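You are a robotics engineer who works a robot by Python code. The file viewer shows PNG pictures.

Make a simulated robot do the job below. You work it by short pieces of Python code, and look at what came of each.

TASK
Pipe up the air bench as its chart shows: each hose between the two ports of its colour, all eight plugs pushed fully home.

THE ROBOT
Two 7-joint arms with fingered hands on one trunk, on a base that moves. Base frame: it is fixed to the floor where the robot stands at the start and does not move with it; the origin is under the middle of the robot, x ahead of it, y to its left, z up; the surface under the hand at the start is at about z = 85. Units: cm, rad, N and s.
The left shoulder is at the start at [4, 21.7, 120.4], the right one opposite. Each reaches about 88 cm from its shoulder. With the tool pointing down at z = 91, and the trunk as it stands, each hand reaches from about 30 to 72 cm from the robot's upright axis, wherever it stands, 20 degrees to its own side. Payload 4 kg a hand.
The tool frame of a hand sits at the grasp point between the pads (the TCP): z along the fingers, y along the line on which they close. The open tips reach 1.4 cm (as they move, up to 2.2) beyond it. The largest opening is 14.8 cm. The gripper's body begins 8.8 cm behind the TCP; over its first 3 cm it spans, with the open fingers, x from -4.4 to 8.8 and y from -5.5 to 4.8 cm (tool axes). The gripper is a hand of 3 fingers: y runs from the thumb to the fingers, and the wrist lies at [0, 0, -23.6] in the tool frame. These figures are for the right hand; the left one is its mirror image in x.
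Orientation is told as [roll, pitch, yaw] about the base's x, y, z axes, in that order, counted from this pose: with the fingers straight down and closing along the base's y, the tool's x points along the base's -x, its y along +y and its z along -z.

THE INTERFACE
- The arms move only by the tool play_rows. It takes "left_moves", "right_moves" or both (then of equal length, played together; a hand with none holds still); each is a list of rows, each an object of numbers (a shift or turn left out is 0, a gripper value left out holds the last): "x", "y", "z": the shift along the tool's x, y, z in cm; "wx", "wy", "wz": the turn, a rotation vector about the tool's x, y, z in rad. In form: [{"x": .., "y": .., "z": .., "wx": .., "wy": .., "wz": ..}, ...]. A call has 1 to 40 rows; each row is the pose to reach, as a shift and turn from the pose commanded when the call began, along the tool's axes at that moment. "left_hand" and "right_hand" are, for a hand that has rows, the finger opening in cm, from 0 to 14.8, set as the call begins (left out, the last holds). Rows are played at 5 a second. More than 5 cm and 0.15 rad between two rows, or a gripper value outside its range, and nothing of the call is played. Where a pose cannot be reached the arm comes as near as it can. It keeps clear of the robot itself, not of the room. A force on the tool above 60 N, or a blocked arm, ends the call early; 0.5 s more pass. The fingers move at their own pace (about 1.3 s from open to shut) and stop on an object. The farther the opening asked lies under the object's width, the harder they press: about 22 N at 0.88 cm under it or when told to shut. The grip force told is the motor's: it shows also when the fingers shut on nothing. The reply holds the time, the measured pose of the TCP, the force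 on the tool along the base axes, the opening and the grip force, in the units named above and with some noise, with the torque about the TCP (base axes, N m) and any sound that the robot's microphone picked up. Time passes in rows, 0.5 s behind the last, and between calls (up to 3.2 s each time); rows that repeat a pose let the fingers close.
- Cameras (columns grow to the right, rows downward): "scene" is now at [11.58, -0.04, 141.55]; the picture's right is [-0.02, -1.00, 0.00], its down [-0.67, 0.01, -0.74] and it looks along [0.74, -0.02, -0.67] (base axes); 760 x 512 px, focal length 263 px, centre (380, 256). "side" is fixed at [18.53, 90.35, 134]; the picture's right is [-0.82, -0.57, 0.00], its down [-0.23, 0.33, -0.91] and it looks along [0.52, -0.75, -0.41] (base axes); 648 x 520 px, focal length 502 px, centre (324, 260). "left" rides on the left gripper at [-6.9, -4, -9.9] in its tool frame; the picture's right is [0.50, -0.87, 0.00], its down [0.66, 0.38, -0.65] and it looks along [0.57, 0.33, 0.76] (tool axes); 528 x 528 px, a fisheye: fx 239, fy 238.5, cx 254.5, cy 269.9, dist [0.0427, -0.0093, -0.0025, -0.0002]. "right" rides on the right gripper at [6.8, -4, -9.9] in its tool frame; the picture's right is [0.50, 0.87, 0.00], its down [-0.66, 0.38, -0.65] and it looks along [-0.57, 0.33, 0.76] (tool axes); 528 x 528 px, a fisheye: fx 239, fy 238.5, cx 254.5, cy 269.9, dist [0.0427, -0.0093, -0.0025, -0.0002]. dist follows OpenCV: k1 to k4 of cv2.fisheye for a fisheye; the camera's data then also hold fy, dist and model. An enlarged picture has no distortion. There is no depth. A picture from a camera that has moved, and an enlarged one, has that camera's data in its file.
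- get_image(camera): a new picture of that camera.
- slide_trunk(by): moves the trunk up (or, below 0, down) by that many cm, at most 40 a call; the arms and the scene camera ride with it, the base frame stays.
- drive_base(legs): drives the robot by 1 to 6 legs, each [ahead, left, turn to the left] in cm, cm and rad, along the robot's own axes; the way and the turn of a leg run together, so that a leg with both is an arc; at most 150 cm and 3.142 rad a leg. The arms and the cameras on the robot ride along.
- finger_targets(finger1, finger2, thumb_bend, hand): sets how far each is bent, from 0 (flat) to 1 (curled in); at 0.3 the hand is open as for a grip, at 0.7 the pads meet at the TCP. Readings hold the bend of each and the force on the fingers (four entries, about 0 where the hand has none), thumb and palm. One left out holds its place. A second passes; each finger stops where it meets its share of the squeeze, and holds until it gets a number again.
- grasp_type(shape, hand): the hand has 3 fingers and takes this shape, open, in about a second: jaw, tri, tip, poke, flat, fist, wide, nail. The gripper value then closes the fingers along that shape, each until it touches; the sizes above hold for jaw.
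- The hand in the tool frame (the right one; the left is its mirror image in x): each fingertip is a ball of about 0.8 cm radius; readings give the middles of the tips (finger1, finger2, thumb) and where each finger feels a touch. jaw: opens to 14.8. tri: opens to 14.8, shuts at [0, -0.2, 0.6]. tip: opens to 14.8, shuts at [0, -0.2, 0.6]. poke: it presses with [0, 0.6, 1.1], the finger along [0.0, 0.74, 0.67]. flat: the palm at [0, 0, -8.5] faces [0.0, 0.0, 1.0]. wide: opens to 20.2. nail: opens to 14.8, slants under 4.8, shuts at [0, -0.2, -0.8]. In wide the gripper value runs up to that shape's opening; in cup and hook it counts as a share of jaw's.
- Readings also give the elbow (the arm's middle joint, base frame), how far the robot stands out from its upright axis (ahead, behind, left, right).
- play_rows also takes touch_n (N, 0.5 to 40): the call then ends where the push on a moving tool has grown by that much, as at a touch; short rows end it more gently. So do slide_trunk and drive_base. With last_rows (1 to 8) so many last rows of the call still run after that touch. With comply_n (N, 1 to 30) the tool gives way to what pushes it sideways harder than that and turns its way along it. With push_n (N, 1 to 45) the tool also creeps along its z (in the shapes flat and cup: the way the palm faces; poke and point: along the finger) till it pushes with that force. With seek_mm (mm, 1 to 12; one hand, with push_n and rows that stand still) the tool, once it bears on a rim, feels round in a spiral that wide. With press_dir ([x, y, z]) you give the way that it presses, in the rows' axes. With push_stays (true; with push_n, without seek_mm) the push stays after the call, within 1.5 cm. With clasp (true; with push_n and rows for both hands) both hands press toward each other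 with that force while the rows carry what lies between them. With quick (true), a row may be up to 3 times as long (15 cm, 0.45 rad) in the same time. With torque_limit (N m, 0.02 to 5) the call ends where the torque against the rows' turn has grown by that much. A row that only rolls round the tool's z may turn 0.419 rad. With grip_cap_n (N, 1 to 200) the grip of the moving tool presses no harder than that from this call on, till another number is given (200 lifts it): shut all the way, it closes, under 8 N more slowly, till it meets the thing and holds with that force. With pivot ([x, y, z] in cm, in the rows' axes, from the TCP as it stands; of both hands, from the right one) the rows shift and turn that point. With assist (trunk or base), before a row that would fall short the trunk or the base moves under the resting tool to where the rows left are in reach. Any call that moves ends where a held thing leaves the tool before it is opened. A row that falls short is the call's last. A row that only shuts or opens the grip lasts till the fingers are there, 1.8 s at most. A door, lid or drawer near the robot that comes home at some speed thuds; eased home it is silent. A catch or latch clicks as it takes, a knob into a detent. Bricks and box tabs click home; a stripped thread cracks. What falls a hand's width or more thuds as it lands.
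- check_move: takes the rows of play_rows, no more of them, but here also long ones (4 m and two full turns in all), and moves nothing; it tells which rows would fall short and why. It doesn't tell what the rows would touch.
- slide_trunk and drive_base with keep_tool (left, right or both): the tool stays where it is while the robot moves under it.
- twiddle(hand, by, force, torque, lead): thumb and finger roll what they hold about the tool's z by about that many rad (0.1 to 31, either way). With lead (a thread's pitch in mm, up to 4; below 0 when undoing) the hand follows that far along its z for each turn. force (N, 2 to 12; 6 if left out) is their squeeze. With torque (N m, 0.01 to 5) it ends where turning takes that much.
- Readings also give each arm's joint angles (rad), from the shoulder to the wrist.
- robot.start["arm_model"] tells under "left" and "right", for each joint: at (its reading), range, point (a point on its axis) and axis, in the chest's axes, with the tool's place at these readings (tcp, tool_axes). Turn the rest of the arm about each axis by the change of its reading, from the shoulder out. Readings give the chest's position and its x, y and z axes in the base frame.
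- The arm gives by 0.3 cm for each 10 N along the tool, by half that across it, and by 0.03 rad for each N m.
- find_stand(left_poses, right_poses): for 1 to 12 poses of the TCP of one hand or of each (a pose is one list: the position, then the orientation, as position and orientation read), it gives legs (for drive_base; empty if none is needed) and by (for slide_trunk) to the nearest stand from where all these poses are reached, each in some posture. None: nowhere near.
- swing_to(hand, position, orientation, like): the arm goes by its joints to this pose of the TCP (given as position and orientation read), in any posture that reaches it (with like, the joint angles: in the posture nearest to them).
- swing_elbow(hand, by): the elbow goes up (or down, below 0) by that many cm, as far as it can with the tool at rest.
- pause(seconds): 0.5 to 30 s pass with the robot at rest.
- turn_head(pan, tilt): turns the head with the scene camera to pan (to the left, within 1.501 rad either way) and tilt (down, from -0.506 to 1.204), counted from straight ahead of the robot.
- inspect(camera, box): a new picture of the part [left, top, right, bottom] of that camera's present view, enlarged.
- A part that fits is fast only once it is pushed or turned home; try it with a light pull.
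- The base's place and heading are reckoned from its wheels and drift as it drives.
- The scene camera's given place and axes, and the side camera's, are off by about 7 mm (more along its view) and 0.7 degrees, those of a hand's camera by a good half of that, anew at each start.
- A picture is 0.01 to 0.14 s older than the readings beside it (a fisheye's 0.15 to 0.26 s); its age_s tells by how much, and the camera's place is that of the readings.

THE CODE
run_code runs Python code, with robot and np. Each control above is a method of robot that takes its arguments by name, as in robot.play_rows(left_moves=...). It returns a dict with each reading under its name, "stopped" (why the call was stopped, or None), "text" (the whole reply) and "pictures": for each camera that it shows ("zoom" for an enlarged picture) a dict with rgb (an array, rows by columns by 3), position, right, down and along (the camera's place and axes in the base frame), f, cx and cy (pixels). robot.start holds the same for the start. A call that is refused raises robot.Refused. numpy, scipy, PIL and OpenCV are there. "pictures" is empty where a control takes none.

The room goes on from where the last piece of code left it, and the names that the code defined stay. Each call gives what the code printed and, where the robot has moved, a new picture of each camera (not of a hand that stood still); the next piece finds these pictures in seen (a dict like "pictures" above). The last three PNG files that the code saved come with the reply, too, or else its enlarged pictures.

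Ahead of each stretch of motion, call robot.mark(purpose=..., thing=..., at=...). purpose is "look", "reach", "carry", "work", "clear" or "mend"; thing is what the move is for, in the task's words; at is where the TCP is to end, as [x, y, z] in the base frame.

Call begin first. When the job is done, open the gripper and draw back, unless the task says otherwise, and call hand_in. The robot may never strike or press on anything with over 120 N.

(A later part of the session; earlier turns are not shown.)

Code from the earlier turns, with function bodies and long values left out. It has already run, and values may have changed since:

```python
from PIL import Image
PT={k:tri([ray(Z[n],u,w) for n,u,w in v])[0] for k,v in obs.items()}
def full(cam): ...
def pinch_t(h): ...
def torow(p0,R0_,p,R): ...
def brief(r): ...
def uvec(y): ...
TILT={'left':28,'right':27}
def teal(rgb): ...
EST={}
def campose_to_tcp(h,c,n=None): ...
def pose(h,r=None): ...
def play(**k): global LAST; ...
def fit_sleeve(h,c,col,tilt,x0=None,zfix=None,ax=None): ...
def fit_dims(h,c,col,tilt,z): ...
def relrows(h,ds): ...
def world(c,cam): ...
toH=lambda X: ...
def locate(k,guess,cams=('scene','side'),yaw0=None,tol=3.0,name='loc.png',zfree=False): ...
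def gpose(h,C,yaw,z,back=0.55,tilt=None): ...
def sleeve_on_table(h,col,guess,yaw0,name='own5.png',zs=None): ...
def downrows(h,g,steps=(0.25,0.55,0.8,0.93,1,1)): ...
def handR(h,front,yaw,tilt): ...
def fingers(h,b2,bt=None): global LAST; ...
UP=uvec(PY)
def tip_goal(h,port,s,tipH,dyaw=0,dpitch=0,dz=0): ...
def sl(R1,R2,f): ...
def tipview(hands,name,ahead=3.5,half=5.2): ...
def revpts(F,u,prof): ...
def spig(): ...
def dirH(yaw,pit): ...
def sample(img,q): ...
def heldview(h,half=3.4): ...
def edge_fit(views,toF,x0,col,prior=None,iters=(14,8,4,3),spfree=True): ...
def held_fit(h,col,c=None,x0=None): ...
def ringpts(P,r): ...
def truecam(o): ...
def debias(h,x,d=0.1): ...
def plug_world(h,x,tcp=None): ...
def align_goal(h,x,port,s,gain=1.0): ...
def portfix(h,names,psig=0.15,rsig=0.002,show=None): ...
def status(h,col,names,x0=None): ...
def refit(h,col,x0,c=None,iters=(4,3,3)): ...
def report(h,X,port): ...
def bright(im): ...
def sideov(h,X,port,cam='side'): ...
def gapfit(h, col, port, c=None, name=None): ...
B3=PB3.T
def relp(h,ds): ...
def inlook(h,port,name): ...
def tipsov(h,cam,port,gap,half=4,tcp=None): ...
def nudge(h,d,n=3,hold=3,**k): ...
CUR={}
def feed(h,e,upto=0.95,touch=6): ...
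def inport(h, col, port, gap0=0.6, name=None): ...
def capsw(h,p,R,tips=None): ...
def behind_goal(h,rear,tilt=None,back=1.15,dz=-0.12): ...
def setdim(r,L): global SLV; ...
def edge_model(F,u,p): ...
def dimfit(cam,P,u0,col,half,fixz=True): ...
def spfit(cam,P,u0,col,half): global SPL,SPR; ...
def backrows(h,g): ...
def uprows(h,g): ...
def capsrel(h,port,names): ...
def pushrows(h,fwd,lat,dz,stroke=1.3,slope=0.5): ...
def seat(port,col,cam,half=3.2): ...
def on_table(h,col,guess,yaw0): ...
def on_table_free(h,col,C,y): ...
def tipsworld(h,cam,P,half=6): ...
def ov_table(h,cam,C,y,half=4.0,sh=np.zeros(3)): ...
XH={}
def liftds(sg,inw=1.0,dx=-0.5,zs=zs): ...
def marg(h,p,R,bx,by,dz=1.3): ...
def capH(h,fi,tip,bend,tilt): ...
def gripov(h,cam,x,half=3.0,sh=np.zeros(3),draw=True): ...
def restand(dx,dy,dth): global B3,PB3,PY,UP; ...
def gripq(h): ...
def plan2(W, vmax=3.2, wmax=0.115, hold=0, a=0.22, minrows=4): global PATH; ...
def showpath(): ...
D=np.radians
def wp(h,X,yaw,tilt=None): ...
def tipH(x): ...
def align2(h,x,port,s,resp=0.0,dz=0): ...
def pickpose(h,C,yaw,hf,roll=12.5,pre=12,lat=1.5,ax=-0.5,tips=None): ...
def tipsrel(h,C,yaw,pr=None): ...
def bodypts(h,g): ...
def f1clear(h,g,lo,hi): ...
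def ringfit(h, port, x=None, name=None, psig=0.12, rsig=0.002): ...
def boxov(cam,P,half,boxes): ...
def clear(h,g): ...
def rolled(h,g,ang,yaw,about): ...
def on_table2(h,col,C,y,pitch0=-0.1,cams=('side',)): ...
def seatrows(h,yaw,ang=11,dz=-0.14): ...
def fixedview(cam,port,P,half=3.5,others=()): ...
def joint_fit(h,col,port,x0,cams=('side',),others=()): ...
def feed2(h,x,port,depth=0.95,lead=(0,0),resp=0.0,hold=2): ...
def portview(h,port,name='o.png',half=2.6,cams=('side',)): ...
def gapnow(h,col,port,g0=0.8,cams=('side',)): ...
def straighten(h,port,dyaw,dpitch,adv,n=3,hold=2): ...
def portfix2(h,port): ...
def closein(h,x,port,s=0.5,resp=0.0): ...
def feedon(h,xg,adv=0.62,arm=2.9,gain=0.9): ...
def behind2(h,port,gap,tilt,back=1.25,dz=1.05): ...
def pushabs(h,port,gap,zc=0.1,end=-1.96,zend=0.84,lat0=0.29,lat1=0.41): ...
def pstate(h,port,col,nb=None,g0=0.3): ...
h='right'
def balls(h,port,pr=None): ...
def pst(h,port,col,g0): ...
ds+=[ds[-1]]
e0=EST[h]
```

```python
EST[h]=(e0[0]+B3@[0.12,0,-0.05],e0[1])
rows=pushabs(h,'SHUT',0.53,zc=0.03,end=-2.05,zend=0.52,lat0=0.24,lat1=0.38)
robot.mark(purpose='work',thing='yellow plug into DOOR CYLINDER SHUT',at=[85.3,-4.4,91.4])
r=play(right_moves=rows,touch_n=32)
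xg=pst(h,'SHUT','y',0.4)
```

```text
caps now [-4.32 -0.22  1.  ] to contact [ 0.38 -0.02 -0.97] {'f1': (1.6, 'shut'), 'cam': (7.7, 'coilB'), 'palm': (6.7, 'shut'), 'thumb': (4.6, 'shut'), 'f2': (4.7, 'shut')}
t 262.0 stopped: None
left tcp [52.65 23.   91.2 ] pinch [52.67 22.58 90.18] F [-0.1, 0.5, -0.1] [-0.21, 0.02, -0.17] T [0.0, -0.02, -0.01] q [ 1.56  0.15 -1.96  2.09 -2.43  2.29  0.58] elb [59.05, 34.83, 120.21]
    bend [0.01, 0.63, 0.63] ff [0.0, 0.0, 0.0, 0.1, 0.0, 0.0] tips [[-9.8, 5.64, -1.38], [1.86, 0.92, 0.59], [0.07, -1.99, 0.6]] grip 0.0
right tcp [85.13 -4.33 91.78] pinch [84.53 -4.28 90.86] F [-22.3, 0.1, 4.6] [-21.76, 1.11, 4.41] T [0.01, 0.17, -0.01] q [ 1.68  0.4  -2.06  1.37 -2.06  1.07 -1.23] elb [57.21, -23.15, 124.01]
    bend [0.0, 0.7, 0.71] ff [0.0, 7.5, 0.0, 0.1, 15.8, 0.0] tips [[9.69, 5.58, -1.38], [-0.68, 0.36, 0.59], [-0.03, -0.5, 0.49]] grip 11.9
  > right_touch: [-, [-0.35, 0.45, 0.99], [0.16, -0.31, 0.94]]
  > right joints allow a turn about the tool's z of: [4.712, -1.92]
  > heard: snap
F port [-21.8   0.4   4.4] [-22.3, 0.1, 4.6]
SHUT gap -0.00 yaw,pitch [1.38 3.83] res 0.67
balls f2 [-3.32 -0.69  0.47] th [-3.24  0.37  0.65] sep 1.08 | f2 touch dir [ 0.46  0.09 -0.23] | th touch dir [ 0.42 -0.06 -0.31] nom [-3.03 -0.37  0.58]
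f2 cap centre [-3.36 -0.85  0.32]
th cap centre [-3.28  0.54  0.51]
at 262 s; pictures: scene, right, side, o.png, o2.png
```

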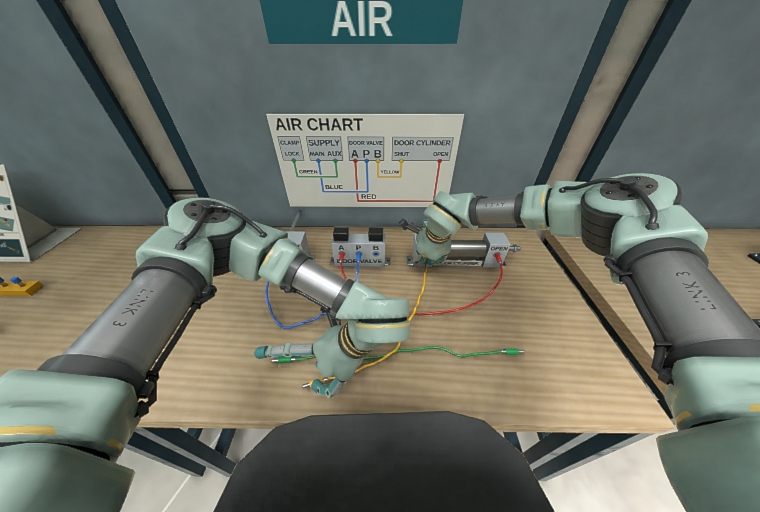

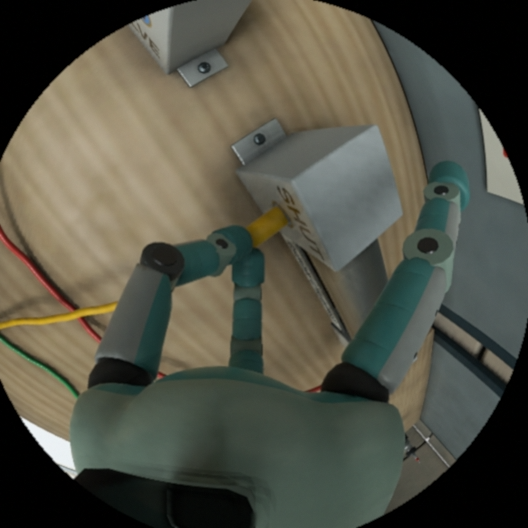

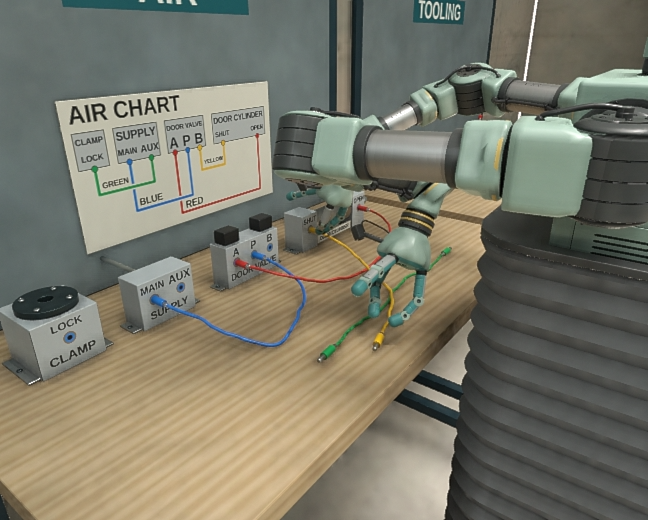

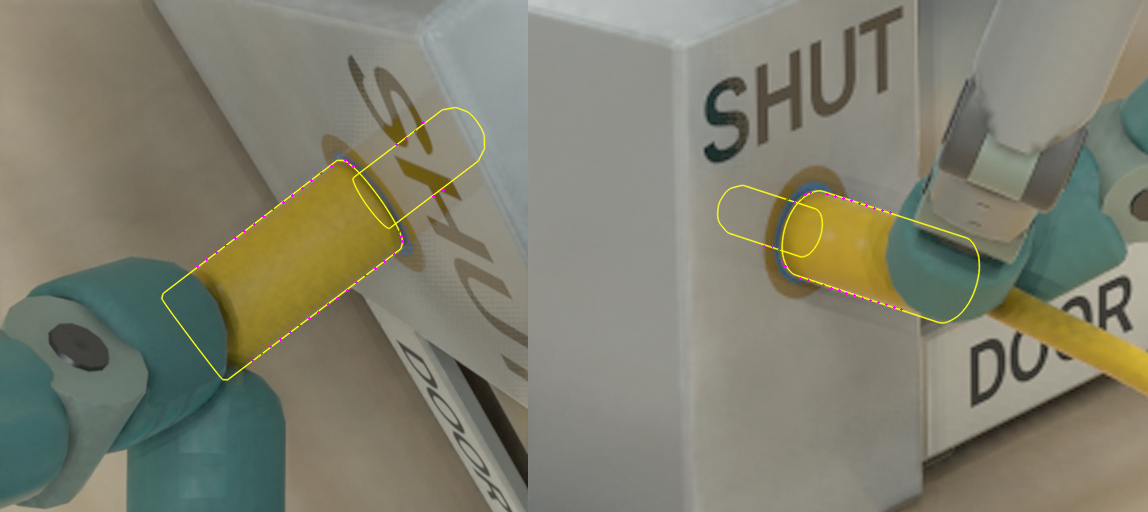

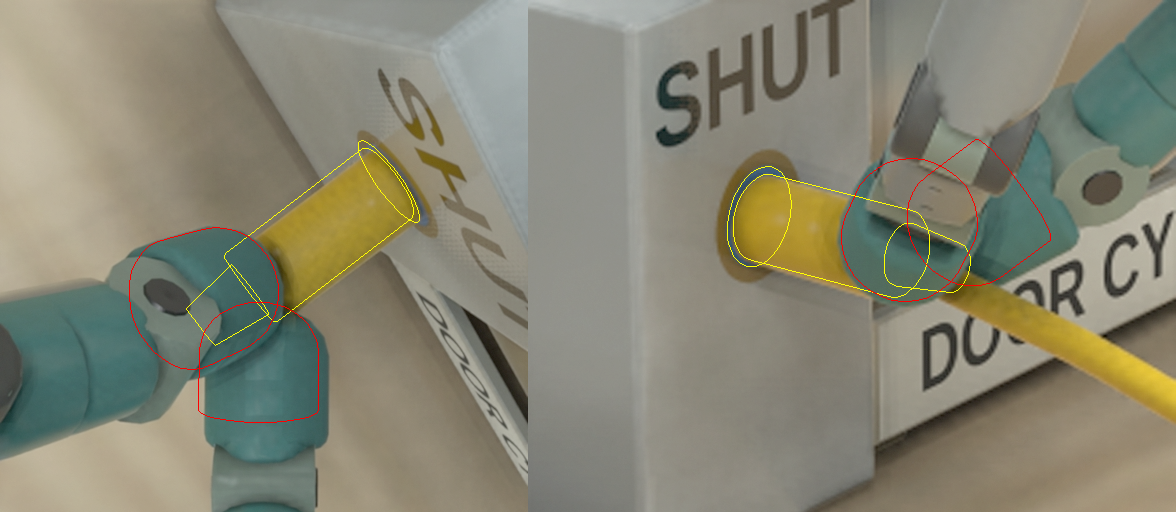

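```python
robot.mark(purpose='clear',thing='yellow plug in DOOR CYLINDER SHUT',at=[83.5,-4.3,95.0])
fingers('right',0.635)
CUR['yL']=locate('yL',CUR['yL'][0],cams=('scene','side'),yaw0=CUR['yL'][1])
h='left';C,y,im=on_table(h,'y',*CUR['yL']);EST[h]=campose_to_tcp(h,full(h));tipsrel(h,C,y)
Image.fromarray(np.hstack([bright(im)[:512],ov_table(h,'side',C,y),ov_table(h,'scene',C,y)])).save('o.png')
```

```text
t 263.4 stopped: None
left tcp [52.65 23.09 91.09] pinch [52.67 22.67 90.07] F [-0.4, -0.2, -0.8] [-0.15, -0.09, 0.23] T [0.02, 0.0, 0.03] q [ 1.56  0.15 -1.96  2.1  -2.43  2.3   0.59] elb [59.08, 34.48, 120.14]
    bend [0.01, 0.63, 0.63] ff [0.1, 0.1, 0.0, 0.1, 0.0, 0.0] tips [[-9.8, 5.64, -1.38], [1.86, 0.92, 0.59], [0.07, -1.99, 0.6]] grip 0.1
right tcp [86.19 -4.45 91.57] pinch [85.61 -4.4  90.64] F [-0.8, 0.0, -0.7] [-4.48, 0.26, 1.21] T [-0.02, -0.05, -0.01] q [ 1.68  0.4  -2.06  1.36 -2.08  1.06 -1.22] elb [57.21, -23.15, 124.01]
    bend [0.0, 0.63, 0.63] ff [0.1, 0.0, 0.0, 0.0, 0.0, 0.0] tips [[9.69, 5.58, -1.38], [-1.78, 1.11, 0.63], [-0.03, -2.04, 0.6]] grip 0.0
not seen scene
yL [52.8  23.57  1.84 -0.    0.  ] 105.21055485621362 res 0.04330298204134761 ['side']
left sleeve [53.07 23.26 85.71] 106.6 res 0.6 8 pinch now [52.92 22.47 90.08]
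   edge fit [53.04 23.27 85.71] 105.5 res 0.14
left f2, thumb from sleeve centre (along, to thumb side, up) [[-0.4, -2.03, 4.19], [-1.36, 1.24, 4.36]]
at 263 s; pictures: scene, right, side, loc.png, o.png
```

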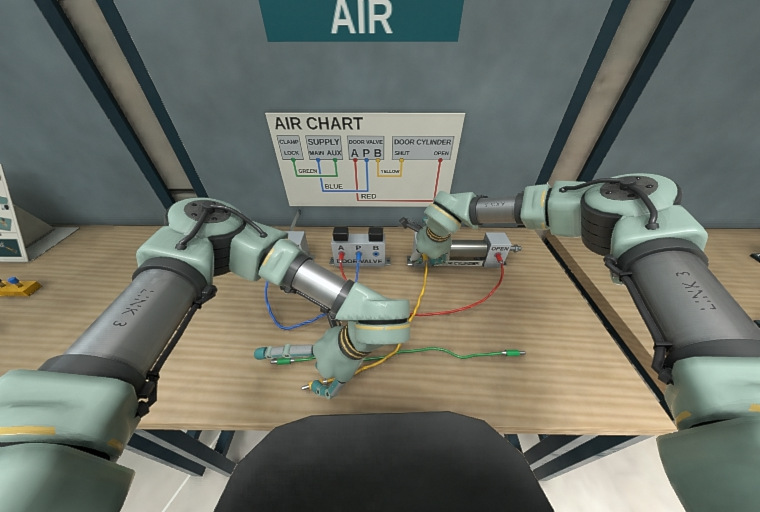

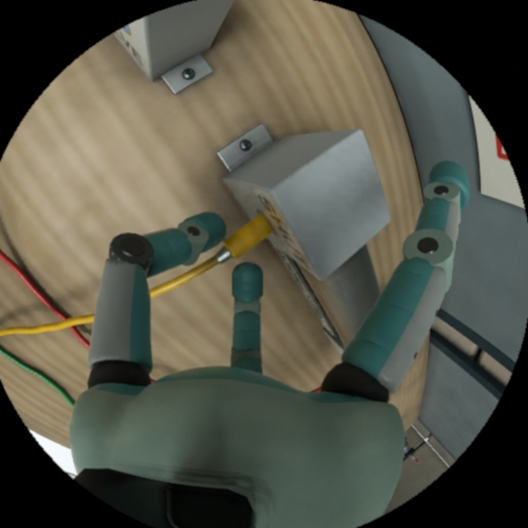

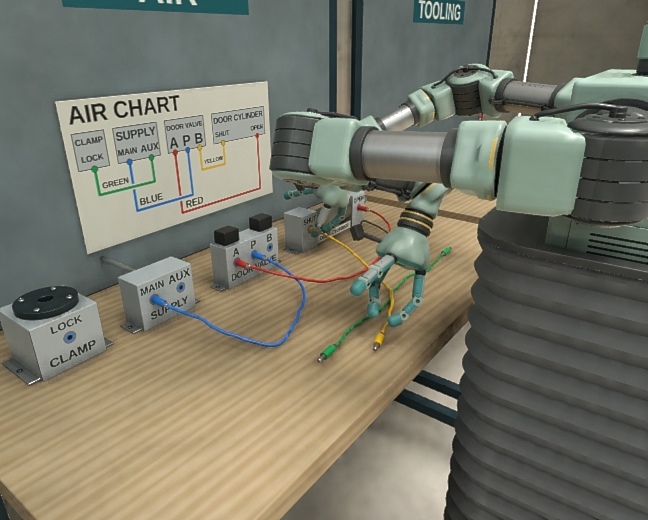

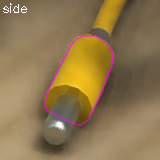

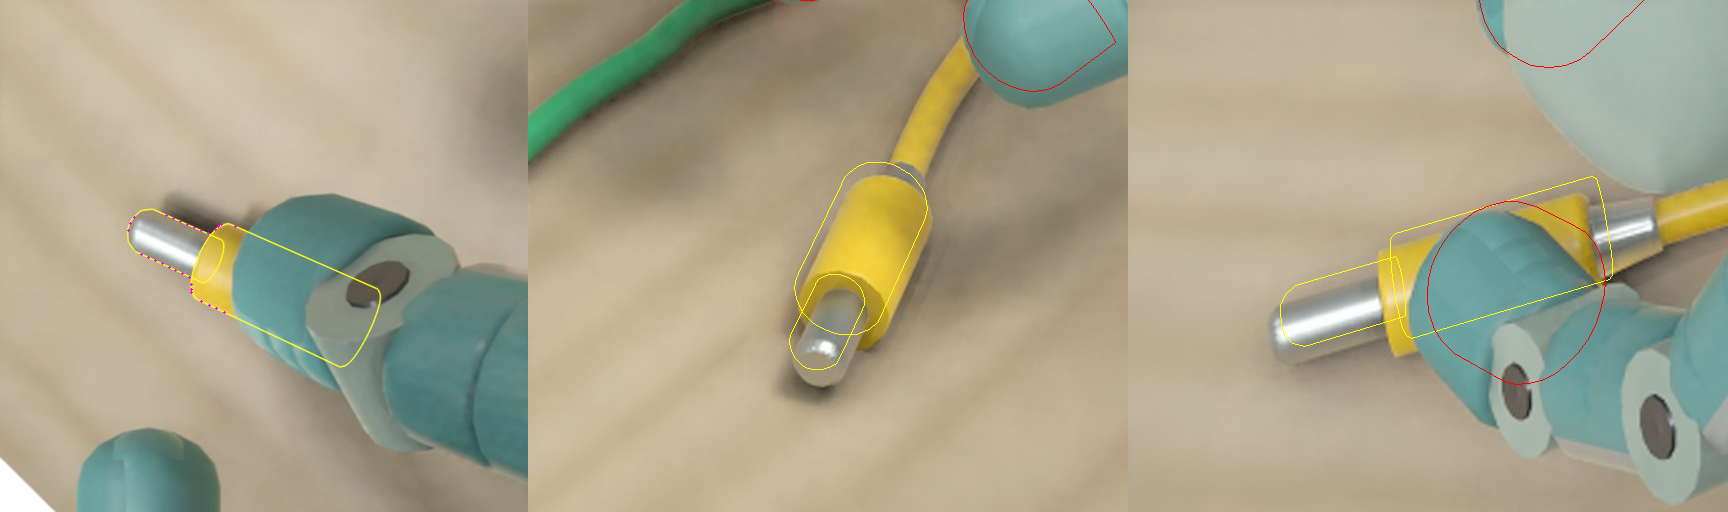

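```python
CUR['yL']=(C,y);TILT['left']=35
print(marg('left',*gpose('left',C,y,86.2),18.63,10.2))
EST['right']=campose_to_tcp('right',full('right'));pr,Rr=pose('right');pl,Rl=pose('left')
gl=gpose('left',C,y,86.9,back=0.55)
W={'right':[(pr-UP*1.8+[0,0,3.0],Rr),wp('right',[78,-10,97],-16,29),wp('right',[72,-18,98],-38,32)],
   'left':[(pl*0.85+gl[0]*0.15,sl(Rl,gl[1],0.25)),(gl[0]+[0,0,1.5],sl(Rl,gl[1],0.9)),gl]}
mv=plan2(W,vmax=3.6,wmax=0.13,hold=2);showpath();t=robot.check_move(**mv)['text'];print(t[:300]);print([min(v[0] for v in clear('right',q).values()) for q in PATH['right']])
assert t.startswith('every row')
robot.mark(purpose='reach',thing='yellow hose, left plug',at=[float(v) for v in gl[0]])
r=play(**mv)
h='left';C,y,im=on_table(h,'y',C,y);xf=on_table_free(h,'y',C,y);EST[h]=campose_to_tcp(h,full(h));tipsrel(h,np.array([xf[0],xf[1],xf[3]]),xf[2]);print(EST[h][0]+EST[h][1]@pinch_t(h))
Image.fromarray(np.hstack([bright(im)[:512],ov_table(h,'side',C,y)])).save('o.png')
```

```text
0.51
0 {'right': ([84.9, -4.4, 91.9], -3.0), 'left': ([52.9, 22.5, 89.9], 91.0)} 41.8
1 {'right': ([83.0, -4.6, 94.3], -3.0), 'left': ([53.0, 22.5, 89.4], 95.0)} 40.8
2 {'right': ([80.7, -6.7, 95.9], -9.0), 'left': ([53.1, 22.6, 89.0], 101.0)} 40.9
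3 {'right': ([78.5, -9.4, 96.8], -15.0), 'left': ([53.2, 22.7, 88.5], 105.0)} 41.7
4 {'right': ([76.3, -12.0, 97.4], -23.0), 'left': ([53.2, 22.7, 88.0], 106.0)} 42.8
5 {'right': ([74.2, -14.7, 97.8], -30.0), 'left': ([53.2, 22.7, 87.5], 107.0)} 44.2
6 {'right': ([72.7, -17.0, 98.0], -36.0), 'left': ([53.2, 22.7, 87.1], 107.0)} 45.6
7 {'right': ([72.0, -18.0, 98.0], -39.0), 'left': ([53.2, 22.7, 86.9], 107.0)} 46.2
every row is in reach
left fingertips at the last pose, as now bent (base frame): [[50.5, 31.4, 95.5], [51.5, 22.3, 86.8], [54.9, 23.3, 86.9]]
right fingertips at the last pose, as now bent (base frame): [[79.0, -23.8, 106.3], [70.7, -19.3, 98.0], [72.9, -16.4, 98.1]]
[3.4, 5.5, 7.8, 10.0, 12.2, 12.4, 13.0, 13.5]
t 265.4 stopped: None
left tcp [52.8  23.28 87.99] pinch [52.95 22.89 86.97] F [0.2, 0.6, -0.1] [0.23, 0.06, 0.07] T [-0.03, -0.04, 0.0] q [ 1.46  0.19 -1.93  1.94 -2.4   2.3   0.71] elb [58.64, 36.05, 116.48]
    bend [0.01, 0.63, 0.63] ff [0.0, 0.1, 0.1, 0.0, 0.0, 0.1] tips [[-9.8, 5.64, -1.38], [1.86, 0.92, 0.59], [0.07, -1.99, 0.6]] grip 0.1
right tcp [ 72.42 -18.33  99.13] pinch [ 72.07 -18.01  98.13] F [-0.1, -0.1, 0.8] [0.05, -0.04, 0.13] T [-0.03, 0.02, -0.02] q [ 1.97  0.72 -2.21  2.05 -2.49  1.57 -0.46] elb [50.09, -33.41, 131.31]
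    bend [0.0, 0.63, 0.63] ff [0.0, 0.0, 0.1, 0.1, 0.0, 0.0] tips [[9.69, 5.58, -1.38], [-1.84, 1.08, 0.61], [-0.03, -2.04, 0.6]] grip 0.0
  > left joints allow a turn about the tool's z of: [4.014, -2.618]
  > right joints allow a turn about the tool's z of: [3.84, -2.793]
left sleeve [53.1  23.45 85.71] 105.5 res 0.7 12 pinch now [53.15 22.87 86.86]
   edge fit [53.08 23.45 85.71] 105.3 res 0.1
left [53.05 23.46  1.84 85.65] [0.02 0.01 0.   0.04] 0.13425167701761279 [59.89 22.62 98.48] 844.2 0.218
left f2, thumb from sleeve centre (along, to thumb side, up) [[-0.79, -1.78, 1.02], [-0.7, 1.63, 1.19]]
[53.15 22.87 86.86]
at 265 s; pictures: scene, right, left, side, o.png
```

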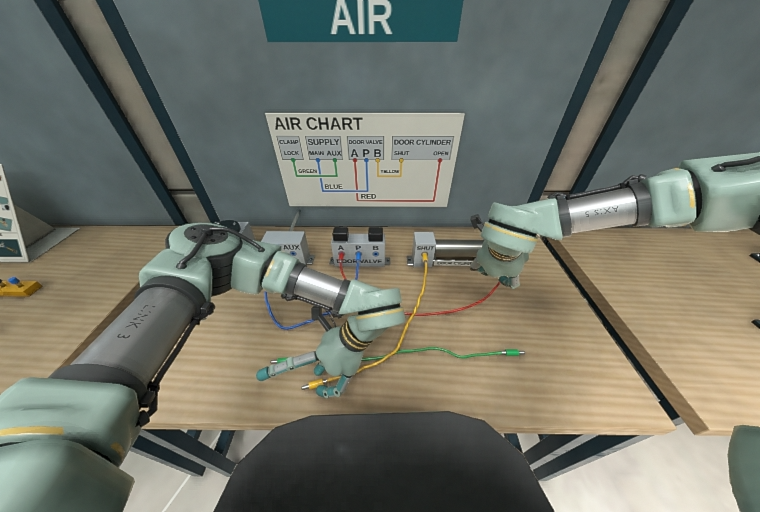

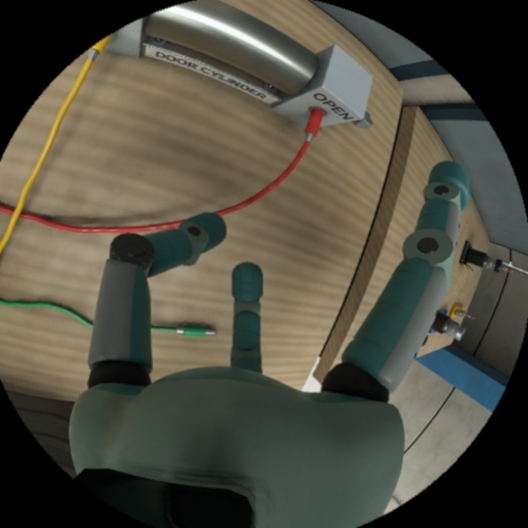

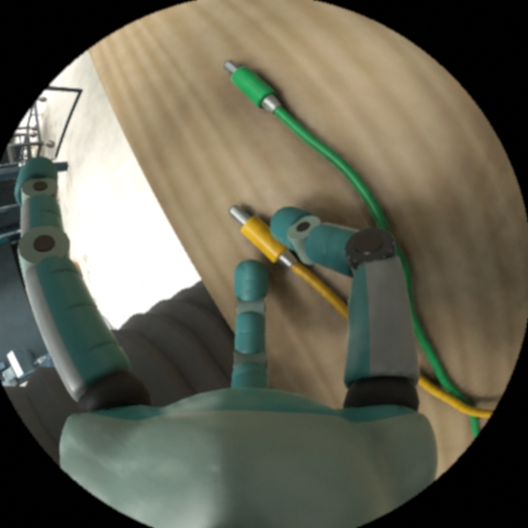

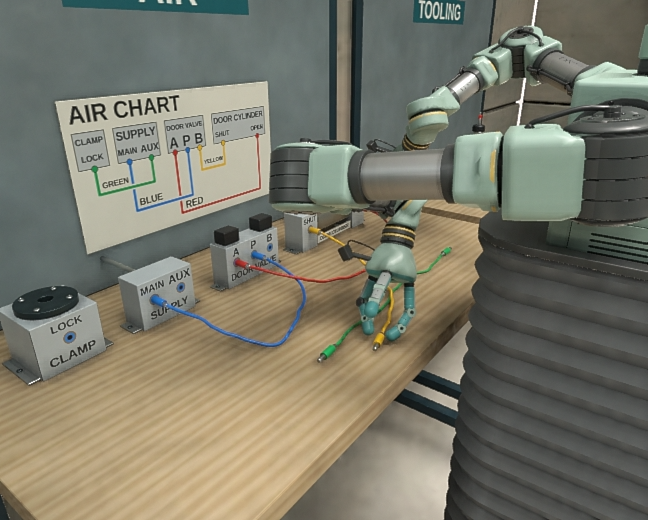

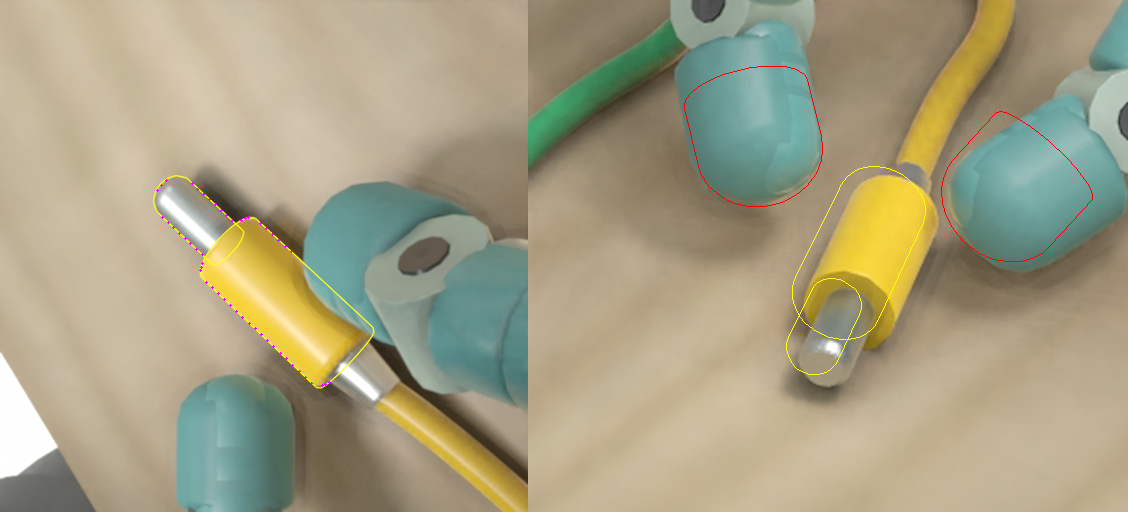

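```python
d=0.08*uvec(y)+[0,0,-0.74]
r=play(left_moves=relrows(h,[d*f for f in(0.45,0.85,1,1,1)]))
C,y,im=on_table(h,'y',C,y);xf=on_table_free(h,'y',C,y);EST[h]=campose_to_tcp(h,full(h));tipsrel(h,np.array([xf[0],xf[1],xf[3]]),xf[2]);print('pinch over axis',(EST[h][0]+EST[h][1]@pinch_t(h))[2]-xf[3])
Image.fromarray(np.hstack([bright(im)[:512],ov_table(h,'side',C,y)])).save('o.png')
```

```text
t 266.5 stopped: None
left tcp [52.88 23.29 87.15] pinch [53.03 22.9  86.13] F [0.1, 0.2, 0.3] [0.26, -0.3, 0.14] T [0.0, 0.01, -0.02] q [ 1.44  0.19 -1.94  1.93 -2.41  2.29  0.71] elb [58.3, 36.14, 115.83]
    bend [0.01, 0.63, 0.63] ff [0.0, 0.0, 0.0, 0.1, 0.0, 0.0] tips [[-9.8, 5.64, -1.38], [1.86, 0.92, 0.59], [0.07, -1.99, 0.6]] grip 0.0
right tcp [ 72.42 -18.29  99.13] pinch [ 72.07 -17.98  98.13] F [0.0, 0.2, 0.3] [0.08, -0.14, -0.18] T [0.01, 0.01, 0.0] q [ 1.97  0.72 -2.21  2.05 -2.48  1.57 -0.46] elb [50.08, -33.32, 131.3]
    bend [0.0, 0.63, 0.63] ff [0.0, 0.0, 0.1, 0.0, 0.1, 0.0] tips [[9.69, 5.58, -1.38], [-1.84, 1.08, 0.61], [-0.03, -2.04, 0.6]] grip 0.1
  > left joints allow a turn about the tool's z of: [4.014, -2.618]
left sleeve [53.13 23.3  85.71] 105.9 res 2.0 13 pinch now [53.17 22.77 86.09]
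   edge fit [53.11 23.31 85.65] 105.4 res 0.12
left [53.1  23.31  1.84 85.64] [0.02 0.01 0.   0.03] 0.12044328526765019 [59.92 22.53 97.71] 806.9 0.219
left f2, thumb from sleeve centre (along, to thumb side, up) [[-0.74, -1.79, 0.27], [-0.65, 1.62, 0.44]]
pinch over axis 0.45713213528884467
at 267 s; pictures: scene, left, side, o.png
```

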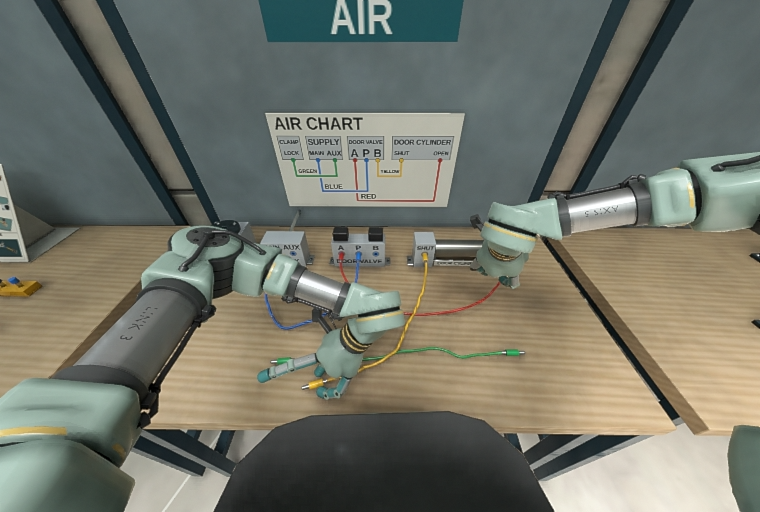

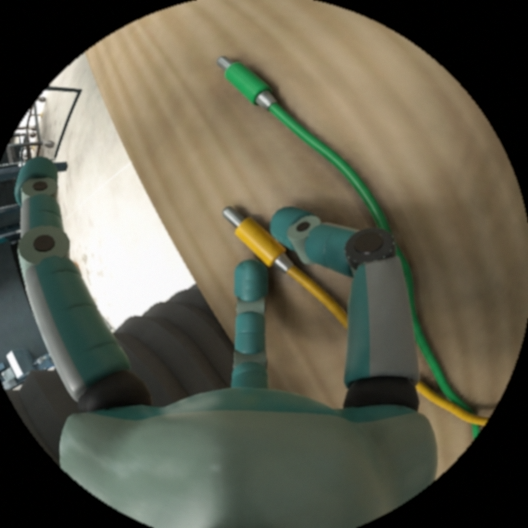

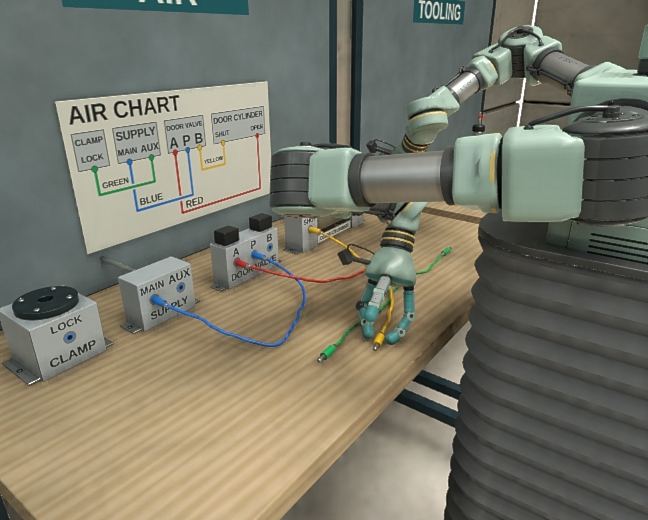

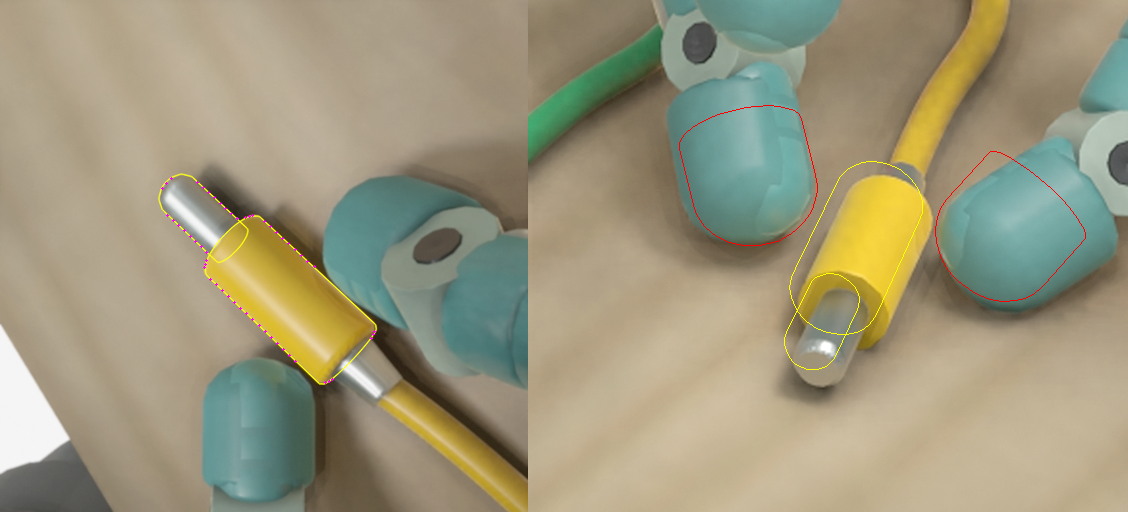

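```python
fingers(h,0.715,0.722);gripq(h)
LAST=robot.pause(seconds=0.5);brief(LAST);gripq(h)
x,im,c=held_fit(h,'y',x0=[2.4,0.55,-0.3,0,0]);XH[h]=x;print('   axis at the contact',(x[:3]-dirH(*x[3:])*(x[0]-0.6)).round(2))
Image.fromarray(np.hstack([bright(im)[:512],gripov(h,'side',x,draw=False)])).save('o.png')
```

```text
t 267.7 stopped: None
left tcp [52.89 23.29 87.17] pinch [53.04 22.9  86.15] F [0.0, 0.0, 0.7] [0.18, -0.14, 0.39] T [0.03, -0.02, -0.01] q [ 1.44  0.19 -1.94  1.93 -2.41  2.29  0.71] elb [58.3, 36.14, 115.83]
    bend [0.01, 0.65, 0.7] ff [0.0, 8.1, 0.1, 0.0, 9.2, 0.0] tips [[-9.8, 5.64, -1.38], [1.02, 1.36, 0.79], [-0.1, -0.04, 0.32]] grip 8.7
right tcp [ 72.42 -18.29  99.13] pinch [ 72.07 -17.98  98.13] F [0.1, 0.1, 0.5] [-0.11, 0.12, -0.12] T [0.0, 0.0, 0.01] q [ 1.97  0.72 -2.21  2.05 -2.48  1.57 -0.46] elb [50.08, -33.32, 131.3]
    bend [0.0, 0.63, 0.63] ff [0.1, 0.0, 0.0, 0.1, 0.0, 0.0] tips [[9.69, 5.58, -1.38], [-1.84, 1.08, 0.61], [-0.03, -2.04, 0.6]] grip 0.1
  > left_touch: [-, [1.06, 0.76, 1.08], [0.55, -0.18, 1.17]]
left tips apart 1.85 tipsH [[0.7, 1.7, 0.2], [0.65, -0.06, 0.8]] chord 1.07 touchH [[0.59, 1.18, -0.21], [0.62, 0.11, -0.27]] rel [[-0.11, -0.51, -0.41], [-0.03, 0.17, -1.07]]
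t 268.3 stopped: None
left tcp [52.88 23.29 87.18] pinch [53.03 22.9  86.16] F [0.4, -0.7, -0.5] [-0.22, -0.31, 0.28] T [-0.02, 0.05, 0.01] q [ 1.44  0.19 -1.94  1.93 -2.41  2.29  0.71] elb [58.3, 36.14, 115.83]
    bend [0.01, 0.65, 0.74] ff [0.1, 7.7, 0.0, 0.0, 8.2, 0.0] tips [[-9.8, 5.64, -1.38], [1.02, 1.36, 0.79], [-0.1, -0.04, 0.32]] grip 7.8
right tcp [ 72.42 -18.29  99.13] pinch [ 72.07 -17.98  98.13] F [0.7, 0.2, -1.2] [0.05, -0.05, -0.03] T [-0.01, -0.01, -0.01] q [ 1.97  0.72 -2.21  2.05 -2.48  1.57 -0.46] elb [50.08, -33.32, 131.3]
    bend [0.0, 0.63, 0.63] ff [0.0, 0.0, 0.1, 0.0, 0.1, 0.0] tips [[9.69, 5.58, -1.38], [-1.84, 1.08, 0.61], [-0.03, -2.04, 0.6]] grip 0.1
  > left_touch: [-, [1.0, 0.84, 1.1], [0.46, -0.19, 1.23]]
left tips apart 1.85 tipsH [[0.7, 1.7, 0.2], [0.65, -0.06, 0.8]] chord 1.17 touchH [[0.68, 1.22, -0.18], [0.71, 0.06, -0.27]] rel [[-0.02, -0.47, -0.38], [0.06, 0.11, -1.07]]
left front [ 2.39  0.51 -0.47] yaw,pitch [ 1.64 -4.97] tip [ 3.98  0.55 -0.6 ] sd [0.02 0.03 0.05] [0.39 0.57] res 0.12
   axis at the contact [ 0.61  0.45 -0.31]
at 268 s; pictures: scene, left, side, o.png
```

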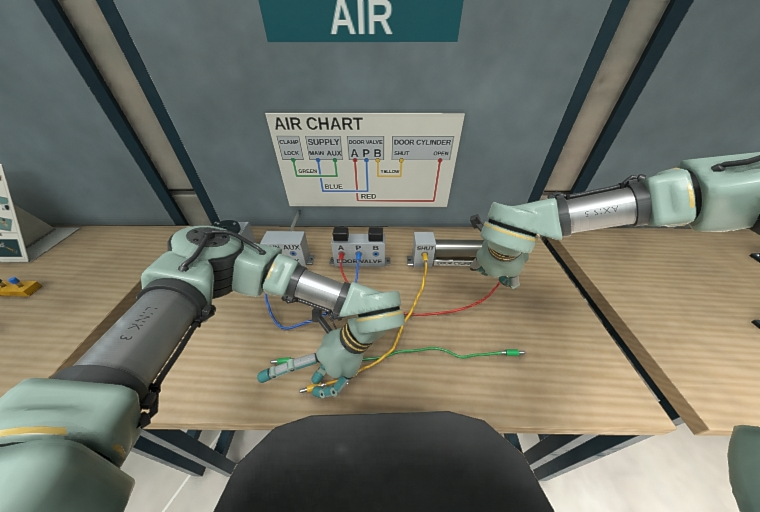

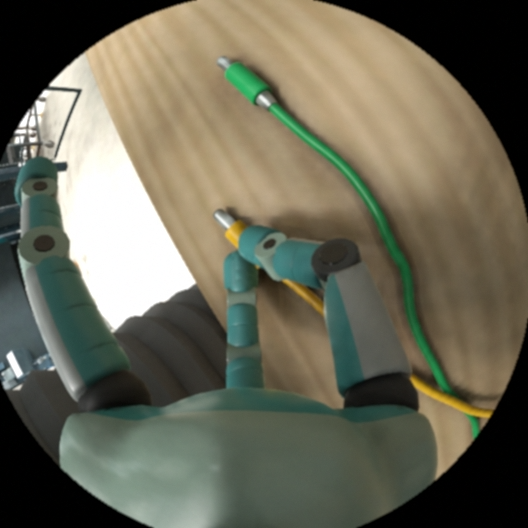

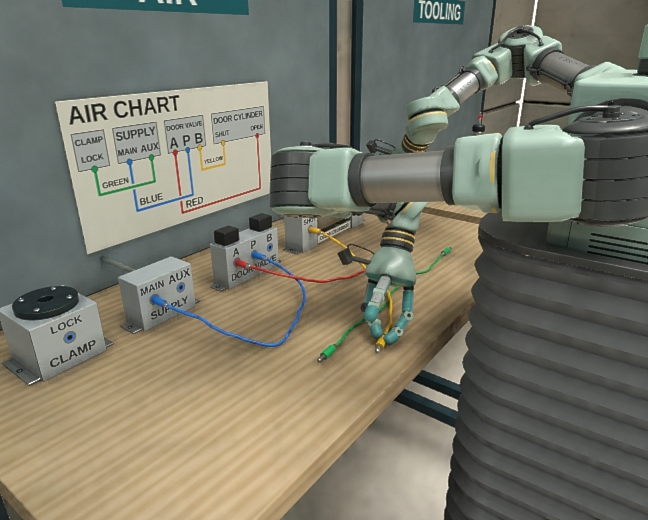

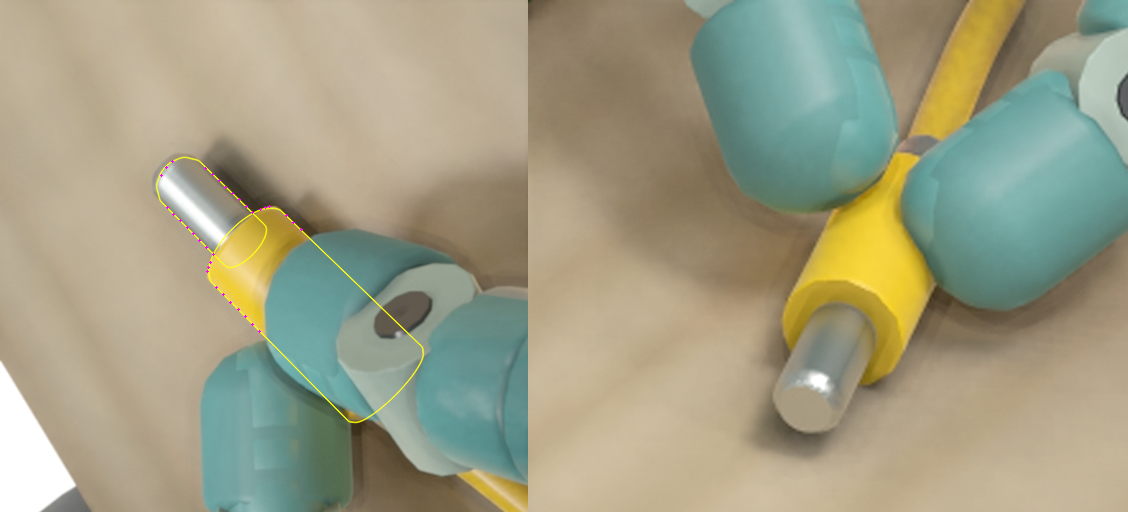

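```python
a0=gripov(h,'side',x,draw=False)
LAST=robot.pause(seconds=1.0);brief(LAST);gripq(h)
x2,im,c=held_fit(h,'y',x0=x);print('   axis at the contact',(x2[:3]-dirH(*x2[3:])*(x2[0]-0.6)).round(2))
Image.fromarray(np.hstack([bright(im)[:512],a0,gripov(h,'side',x,draw=False)])).save('o.png')
```

```text
t 269.3 stopped: None
left tcp [52.88 23.29 87.18] pinch [53.03 22.9  86.16] F [0.4, 0.5, 0.4] [-0.12, -0.13, 0.53] T [0.01, 0.05, 0.01] q [ 1.44  0.19 -1.94  1.93 -2.41  2.29  0.71] elb [58.3, 36.14, 115.83]
    bend [0.01, 0.65, 0.74] ff [0.0, 7.7, 0.0, 0.0, 8.2, 0.0] tips [[-9.8, 5.64, -1.38], [1.02, 1.36, 0.79], [-0.1, -0.04, 0.32]] grip 8.3
right tcp [ 72.42 -18.29  99.13] pinch [ 72.07 -17.98  98.13] F [0.5, 0.2, 0.1] [0.14, -0.02, 0.13] T [-0.03, -0.03, 0.02] q [ 1.97  0.72 -2.21  2.05 -2.48  1.57 -0.46] elb [50.08, -33.32, 131.3]
    bend [0.0, 0.63, 0.63] ff [0.0, 0.0, 0.1, 0.1, 0.0, 0.0] tips [[9.69, 5.58, -1.38], [-1.84, 1.08, 0.61], [-0.03, -2.04, 0.6]] grip 0.1
  > left_touch: [-, [0.98, 0.75, 1.02], [0.52, -0.18, 1.16]]
left tips apart 1.85 tipsH [[0.7, 1.7, 0.2], [0.65, -0.06, 0.8]] chord 1.05 touchH [[0.61, 1.14, -0.12], [0.64, 0.1, -0.24]] rel [[-0.09, -0.56, -0.32], [-0.02, 0.15, -1.04]]
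left front [ 2.39  0.5  -0.46] yaw,pitch [ 1.76 -5.09] tip [ 3.98  0.55 -0.6 ] sd [0.02 0.03 0.05] [0.39 0.57] res 0.09
   axis at the contact [ 0.61  0.45 -0.3 ]
at 269 s; pictures: scene, side, o.png
```

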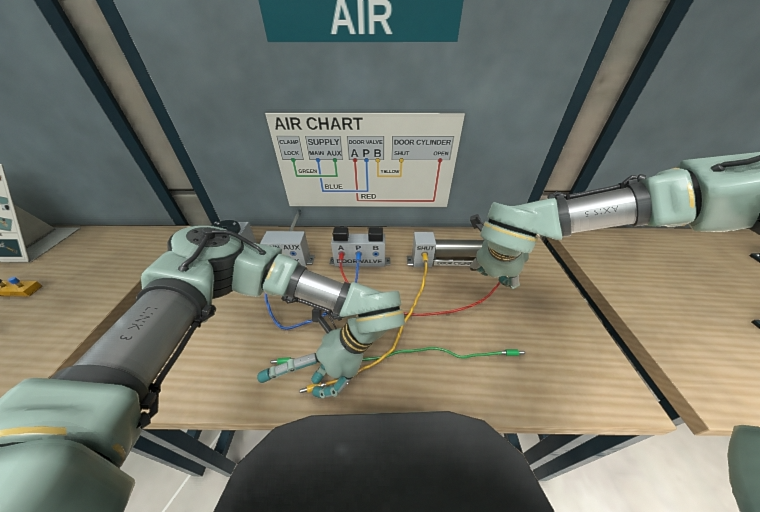

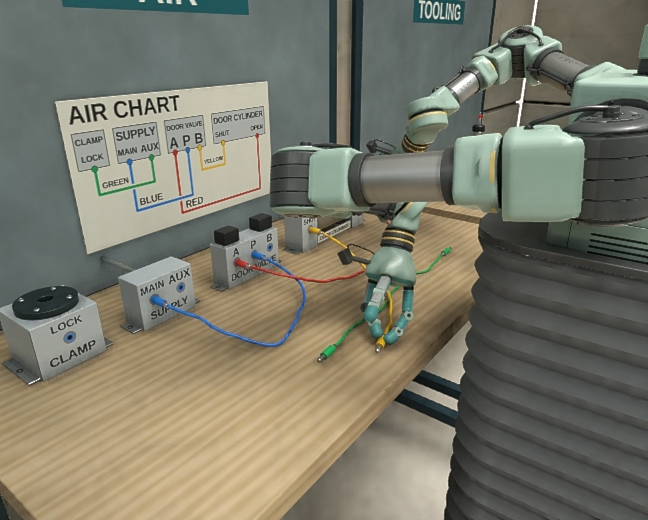

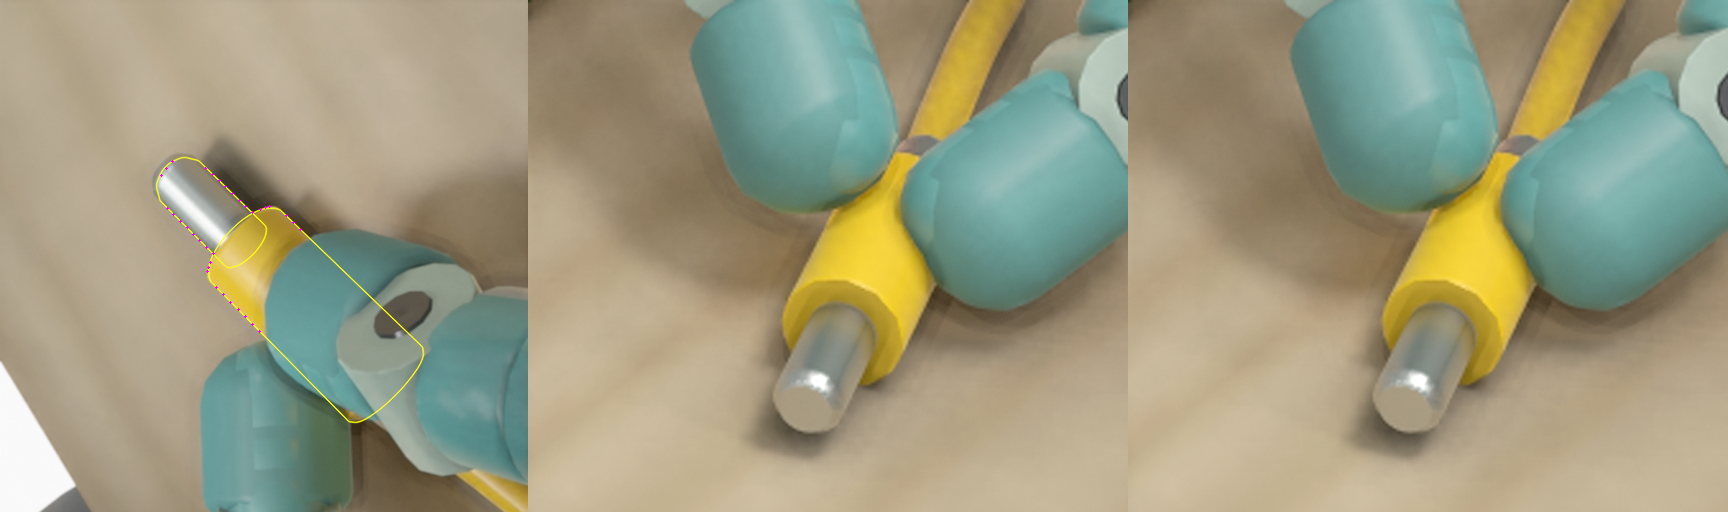

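```python
XH[h]=x2;EST[h]=campose_to_tcp(h,full(h));p,R=pose(h);pn=p+R@pinch_t(h)
xe=x2.copy();xe[3]=D(1.5);xe[4]=D(3);xe[2]+=0.22;xe[1]+=0.03
g=tip_goal(h,PT['B'],1.6,tipH(xe),dyaw=xe[3],dpitch=xe[4])
robot.mark(purpose='carry',thing='yellow plug to DOOR VALVE B',at=[float(v) for v in g[0]])
q=wp(h,pn+[0.5,0,1.6],103.5)
r=play(left_moves=[torow(p,R,p+(q[0]-p)*f,sl(R,q[1],f)) for f in(0.3,0.75,1)]);gripq(h)
x3,im,c=held_fit(h,'y',x0=x2);print('   axis at the contact',(x3[:3]-dirH(*x3[3:])*(x3[0]-0.6)).round(2))
Image.fromarray(np.hstack([bright(im)[:512],gripov(h,'side',x3,draw=False)])).save('o.png')
```

```text
t 270.2 stopped: stopped in row 3 (left hand): the held thing left the tool; the commanded pose is now the measured one
left tcp [53.14 23.38 87.99] pinch [53.28 22.99 86.97] F [0.3, 0.5, 0.5]  T [-0.02, 0.01, -0.02] q [ 1.46  0.2  -1.93  1.94 -2.4   2.29  0.7 ] elb [58.33, 36.37, 116.91]
    bend [0.01, 0.69, 0.72] ff [0.0, 0.0, 0.0, 0.0, 0.1, 0.1] tips [[-9.8, 5.64, -1.38], [0.8, 0.52, 0.72], [0.03, -0.3, 0.3]] grip 0.0
right tcp [ 72.42 -18.29  99.13] pinch [ 72.07 -17.98  98.13] F [0.0, 0.2, 0.2]  T [-0.02, -0.05, -0.03] q [ 1.97  0.72 -2.21  2.05 -2.48  1.57 -0.46] elb [50.08, -33.32, 131.3]
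    bend [0.0, 0.63, 0.63] ff [0.0, 0.0, 0.0, 0.0, 0.0, 0.1] tips [[9.69, 5.58, -1.38], [-1.84, 1.08, 0.61], [-0.03, -2.04, 0.6]] grip 0.1
  > left joints allow a turn about the tool's z of: [4.014, -2.618]
  > stopped in row 3 (left hand): the held thing left the tool; the commanded pose is now the measured one
left tips apart 1.20 tipsH [[0.47, 0.86, 0.15], [0.44, -0.22, 0.68]] touch None
left front [ 2.48  0.21 -1.56] yaw,pitch [ 6.74 -5.48] tip [ 4.06  0.4  -1.71] sd [0.03 0.03 0.07] [0.32 0.67] res 0.17
   axis at the contact [ 0.62 -0.01 -1.38]
at 270 s; pictures: scene, left, side, o.png
```

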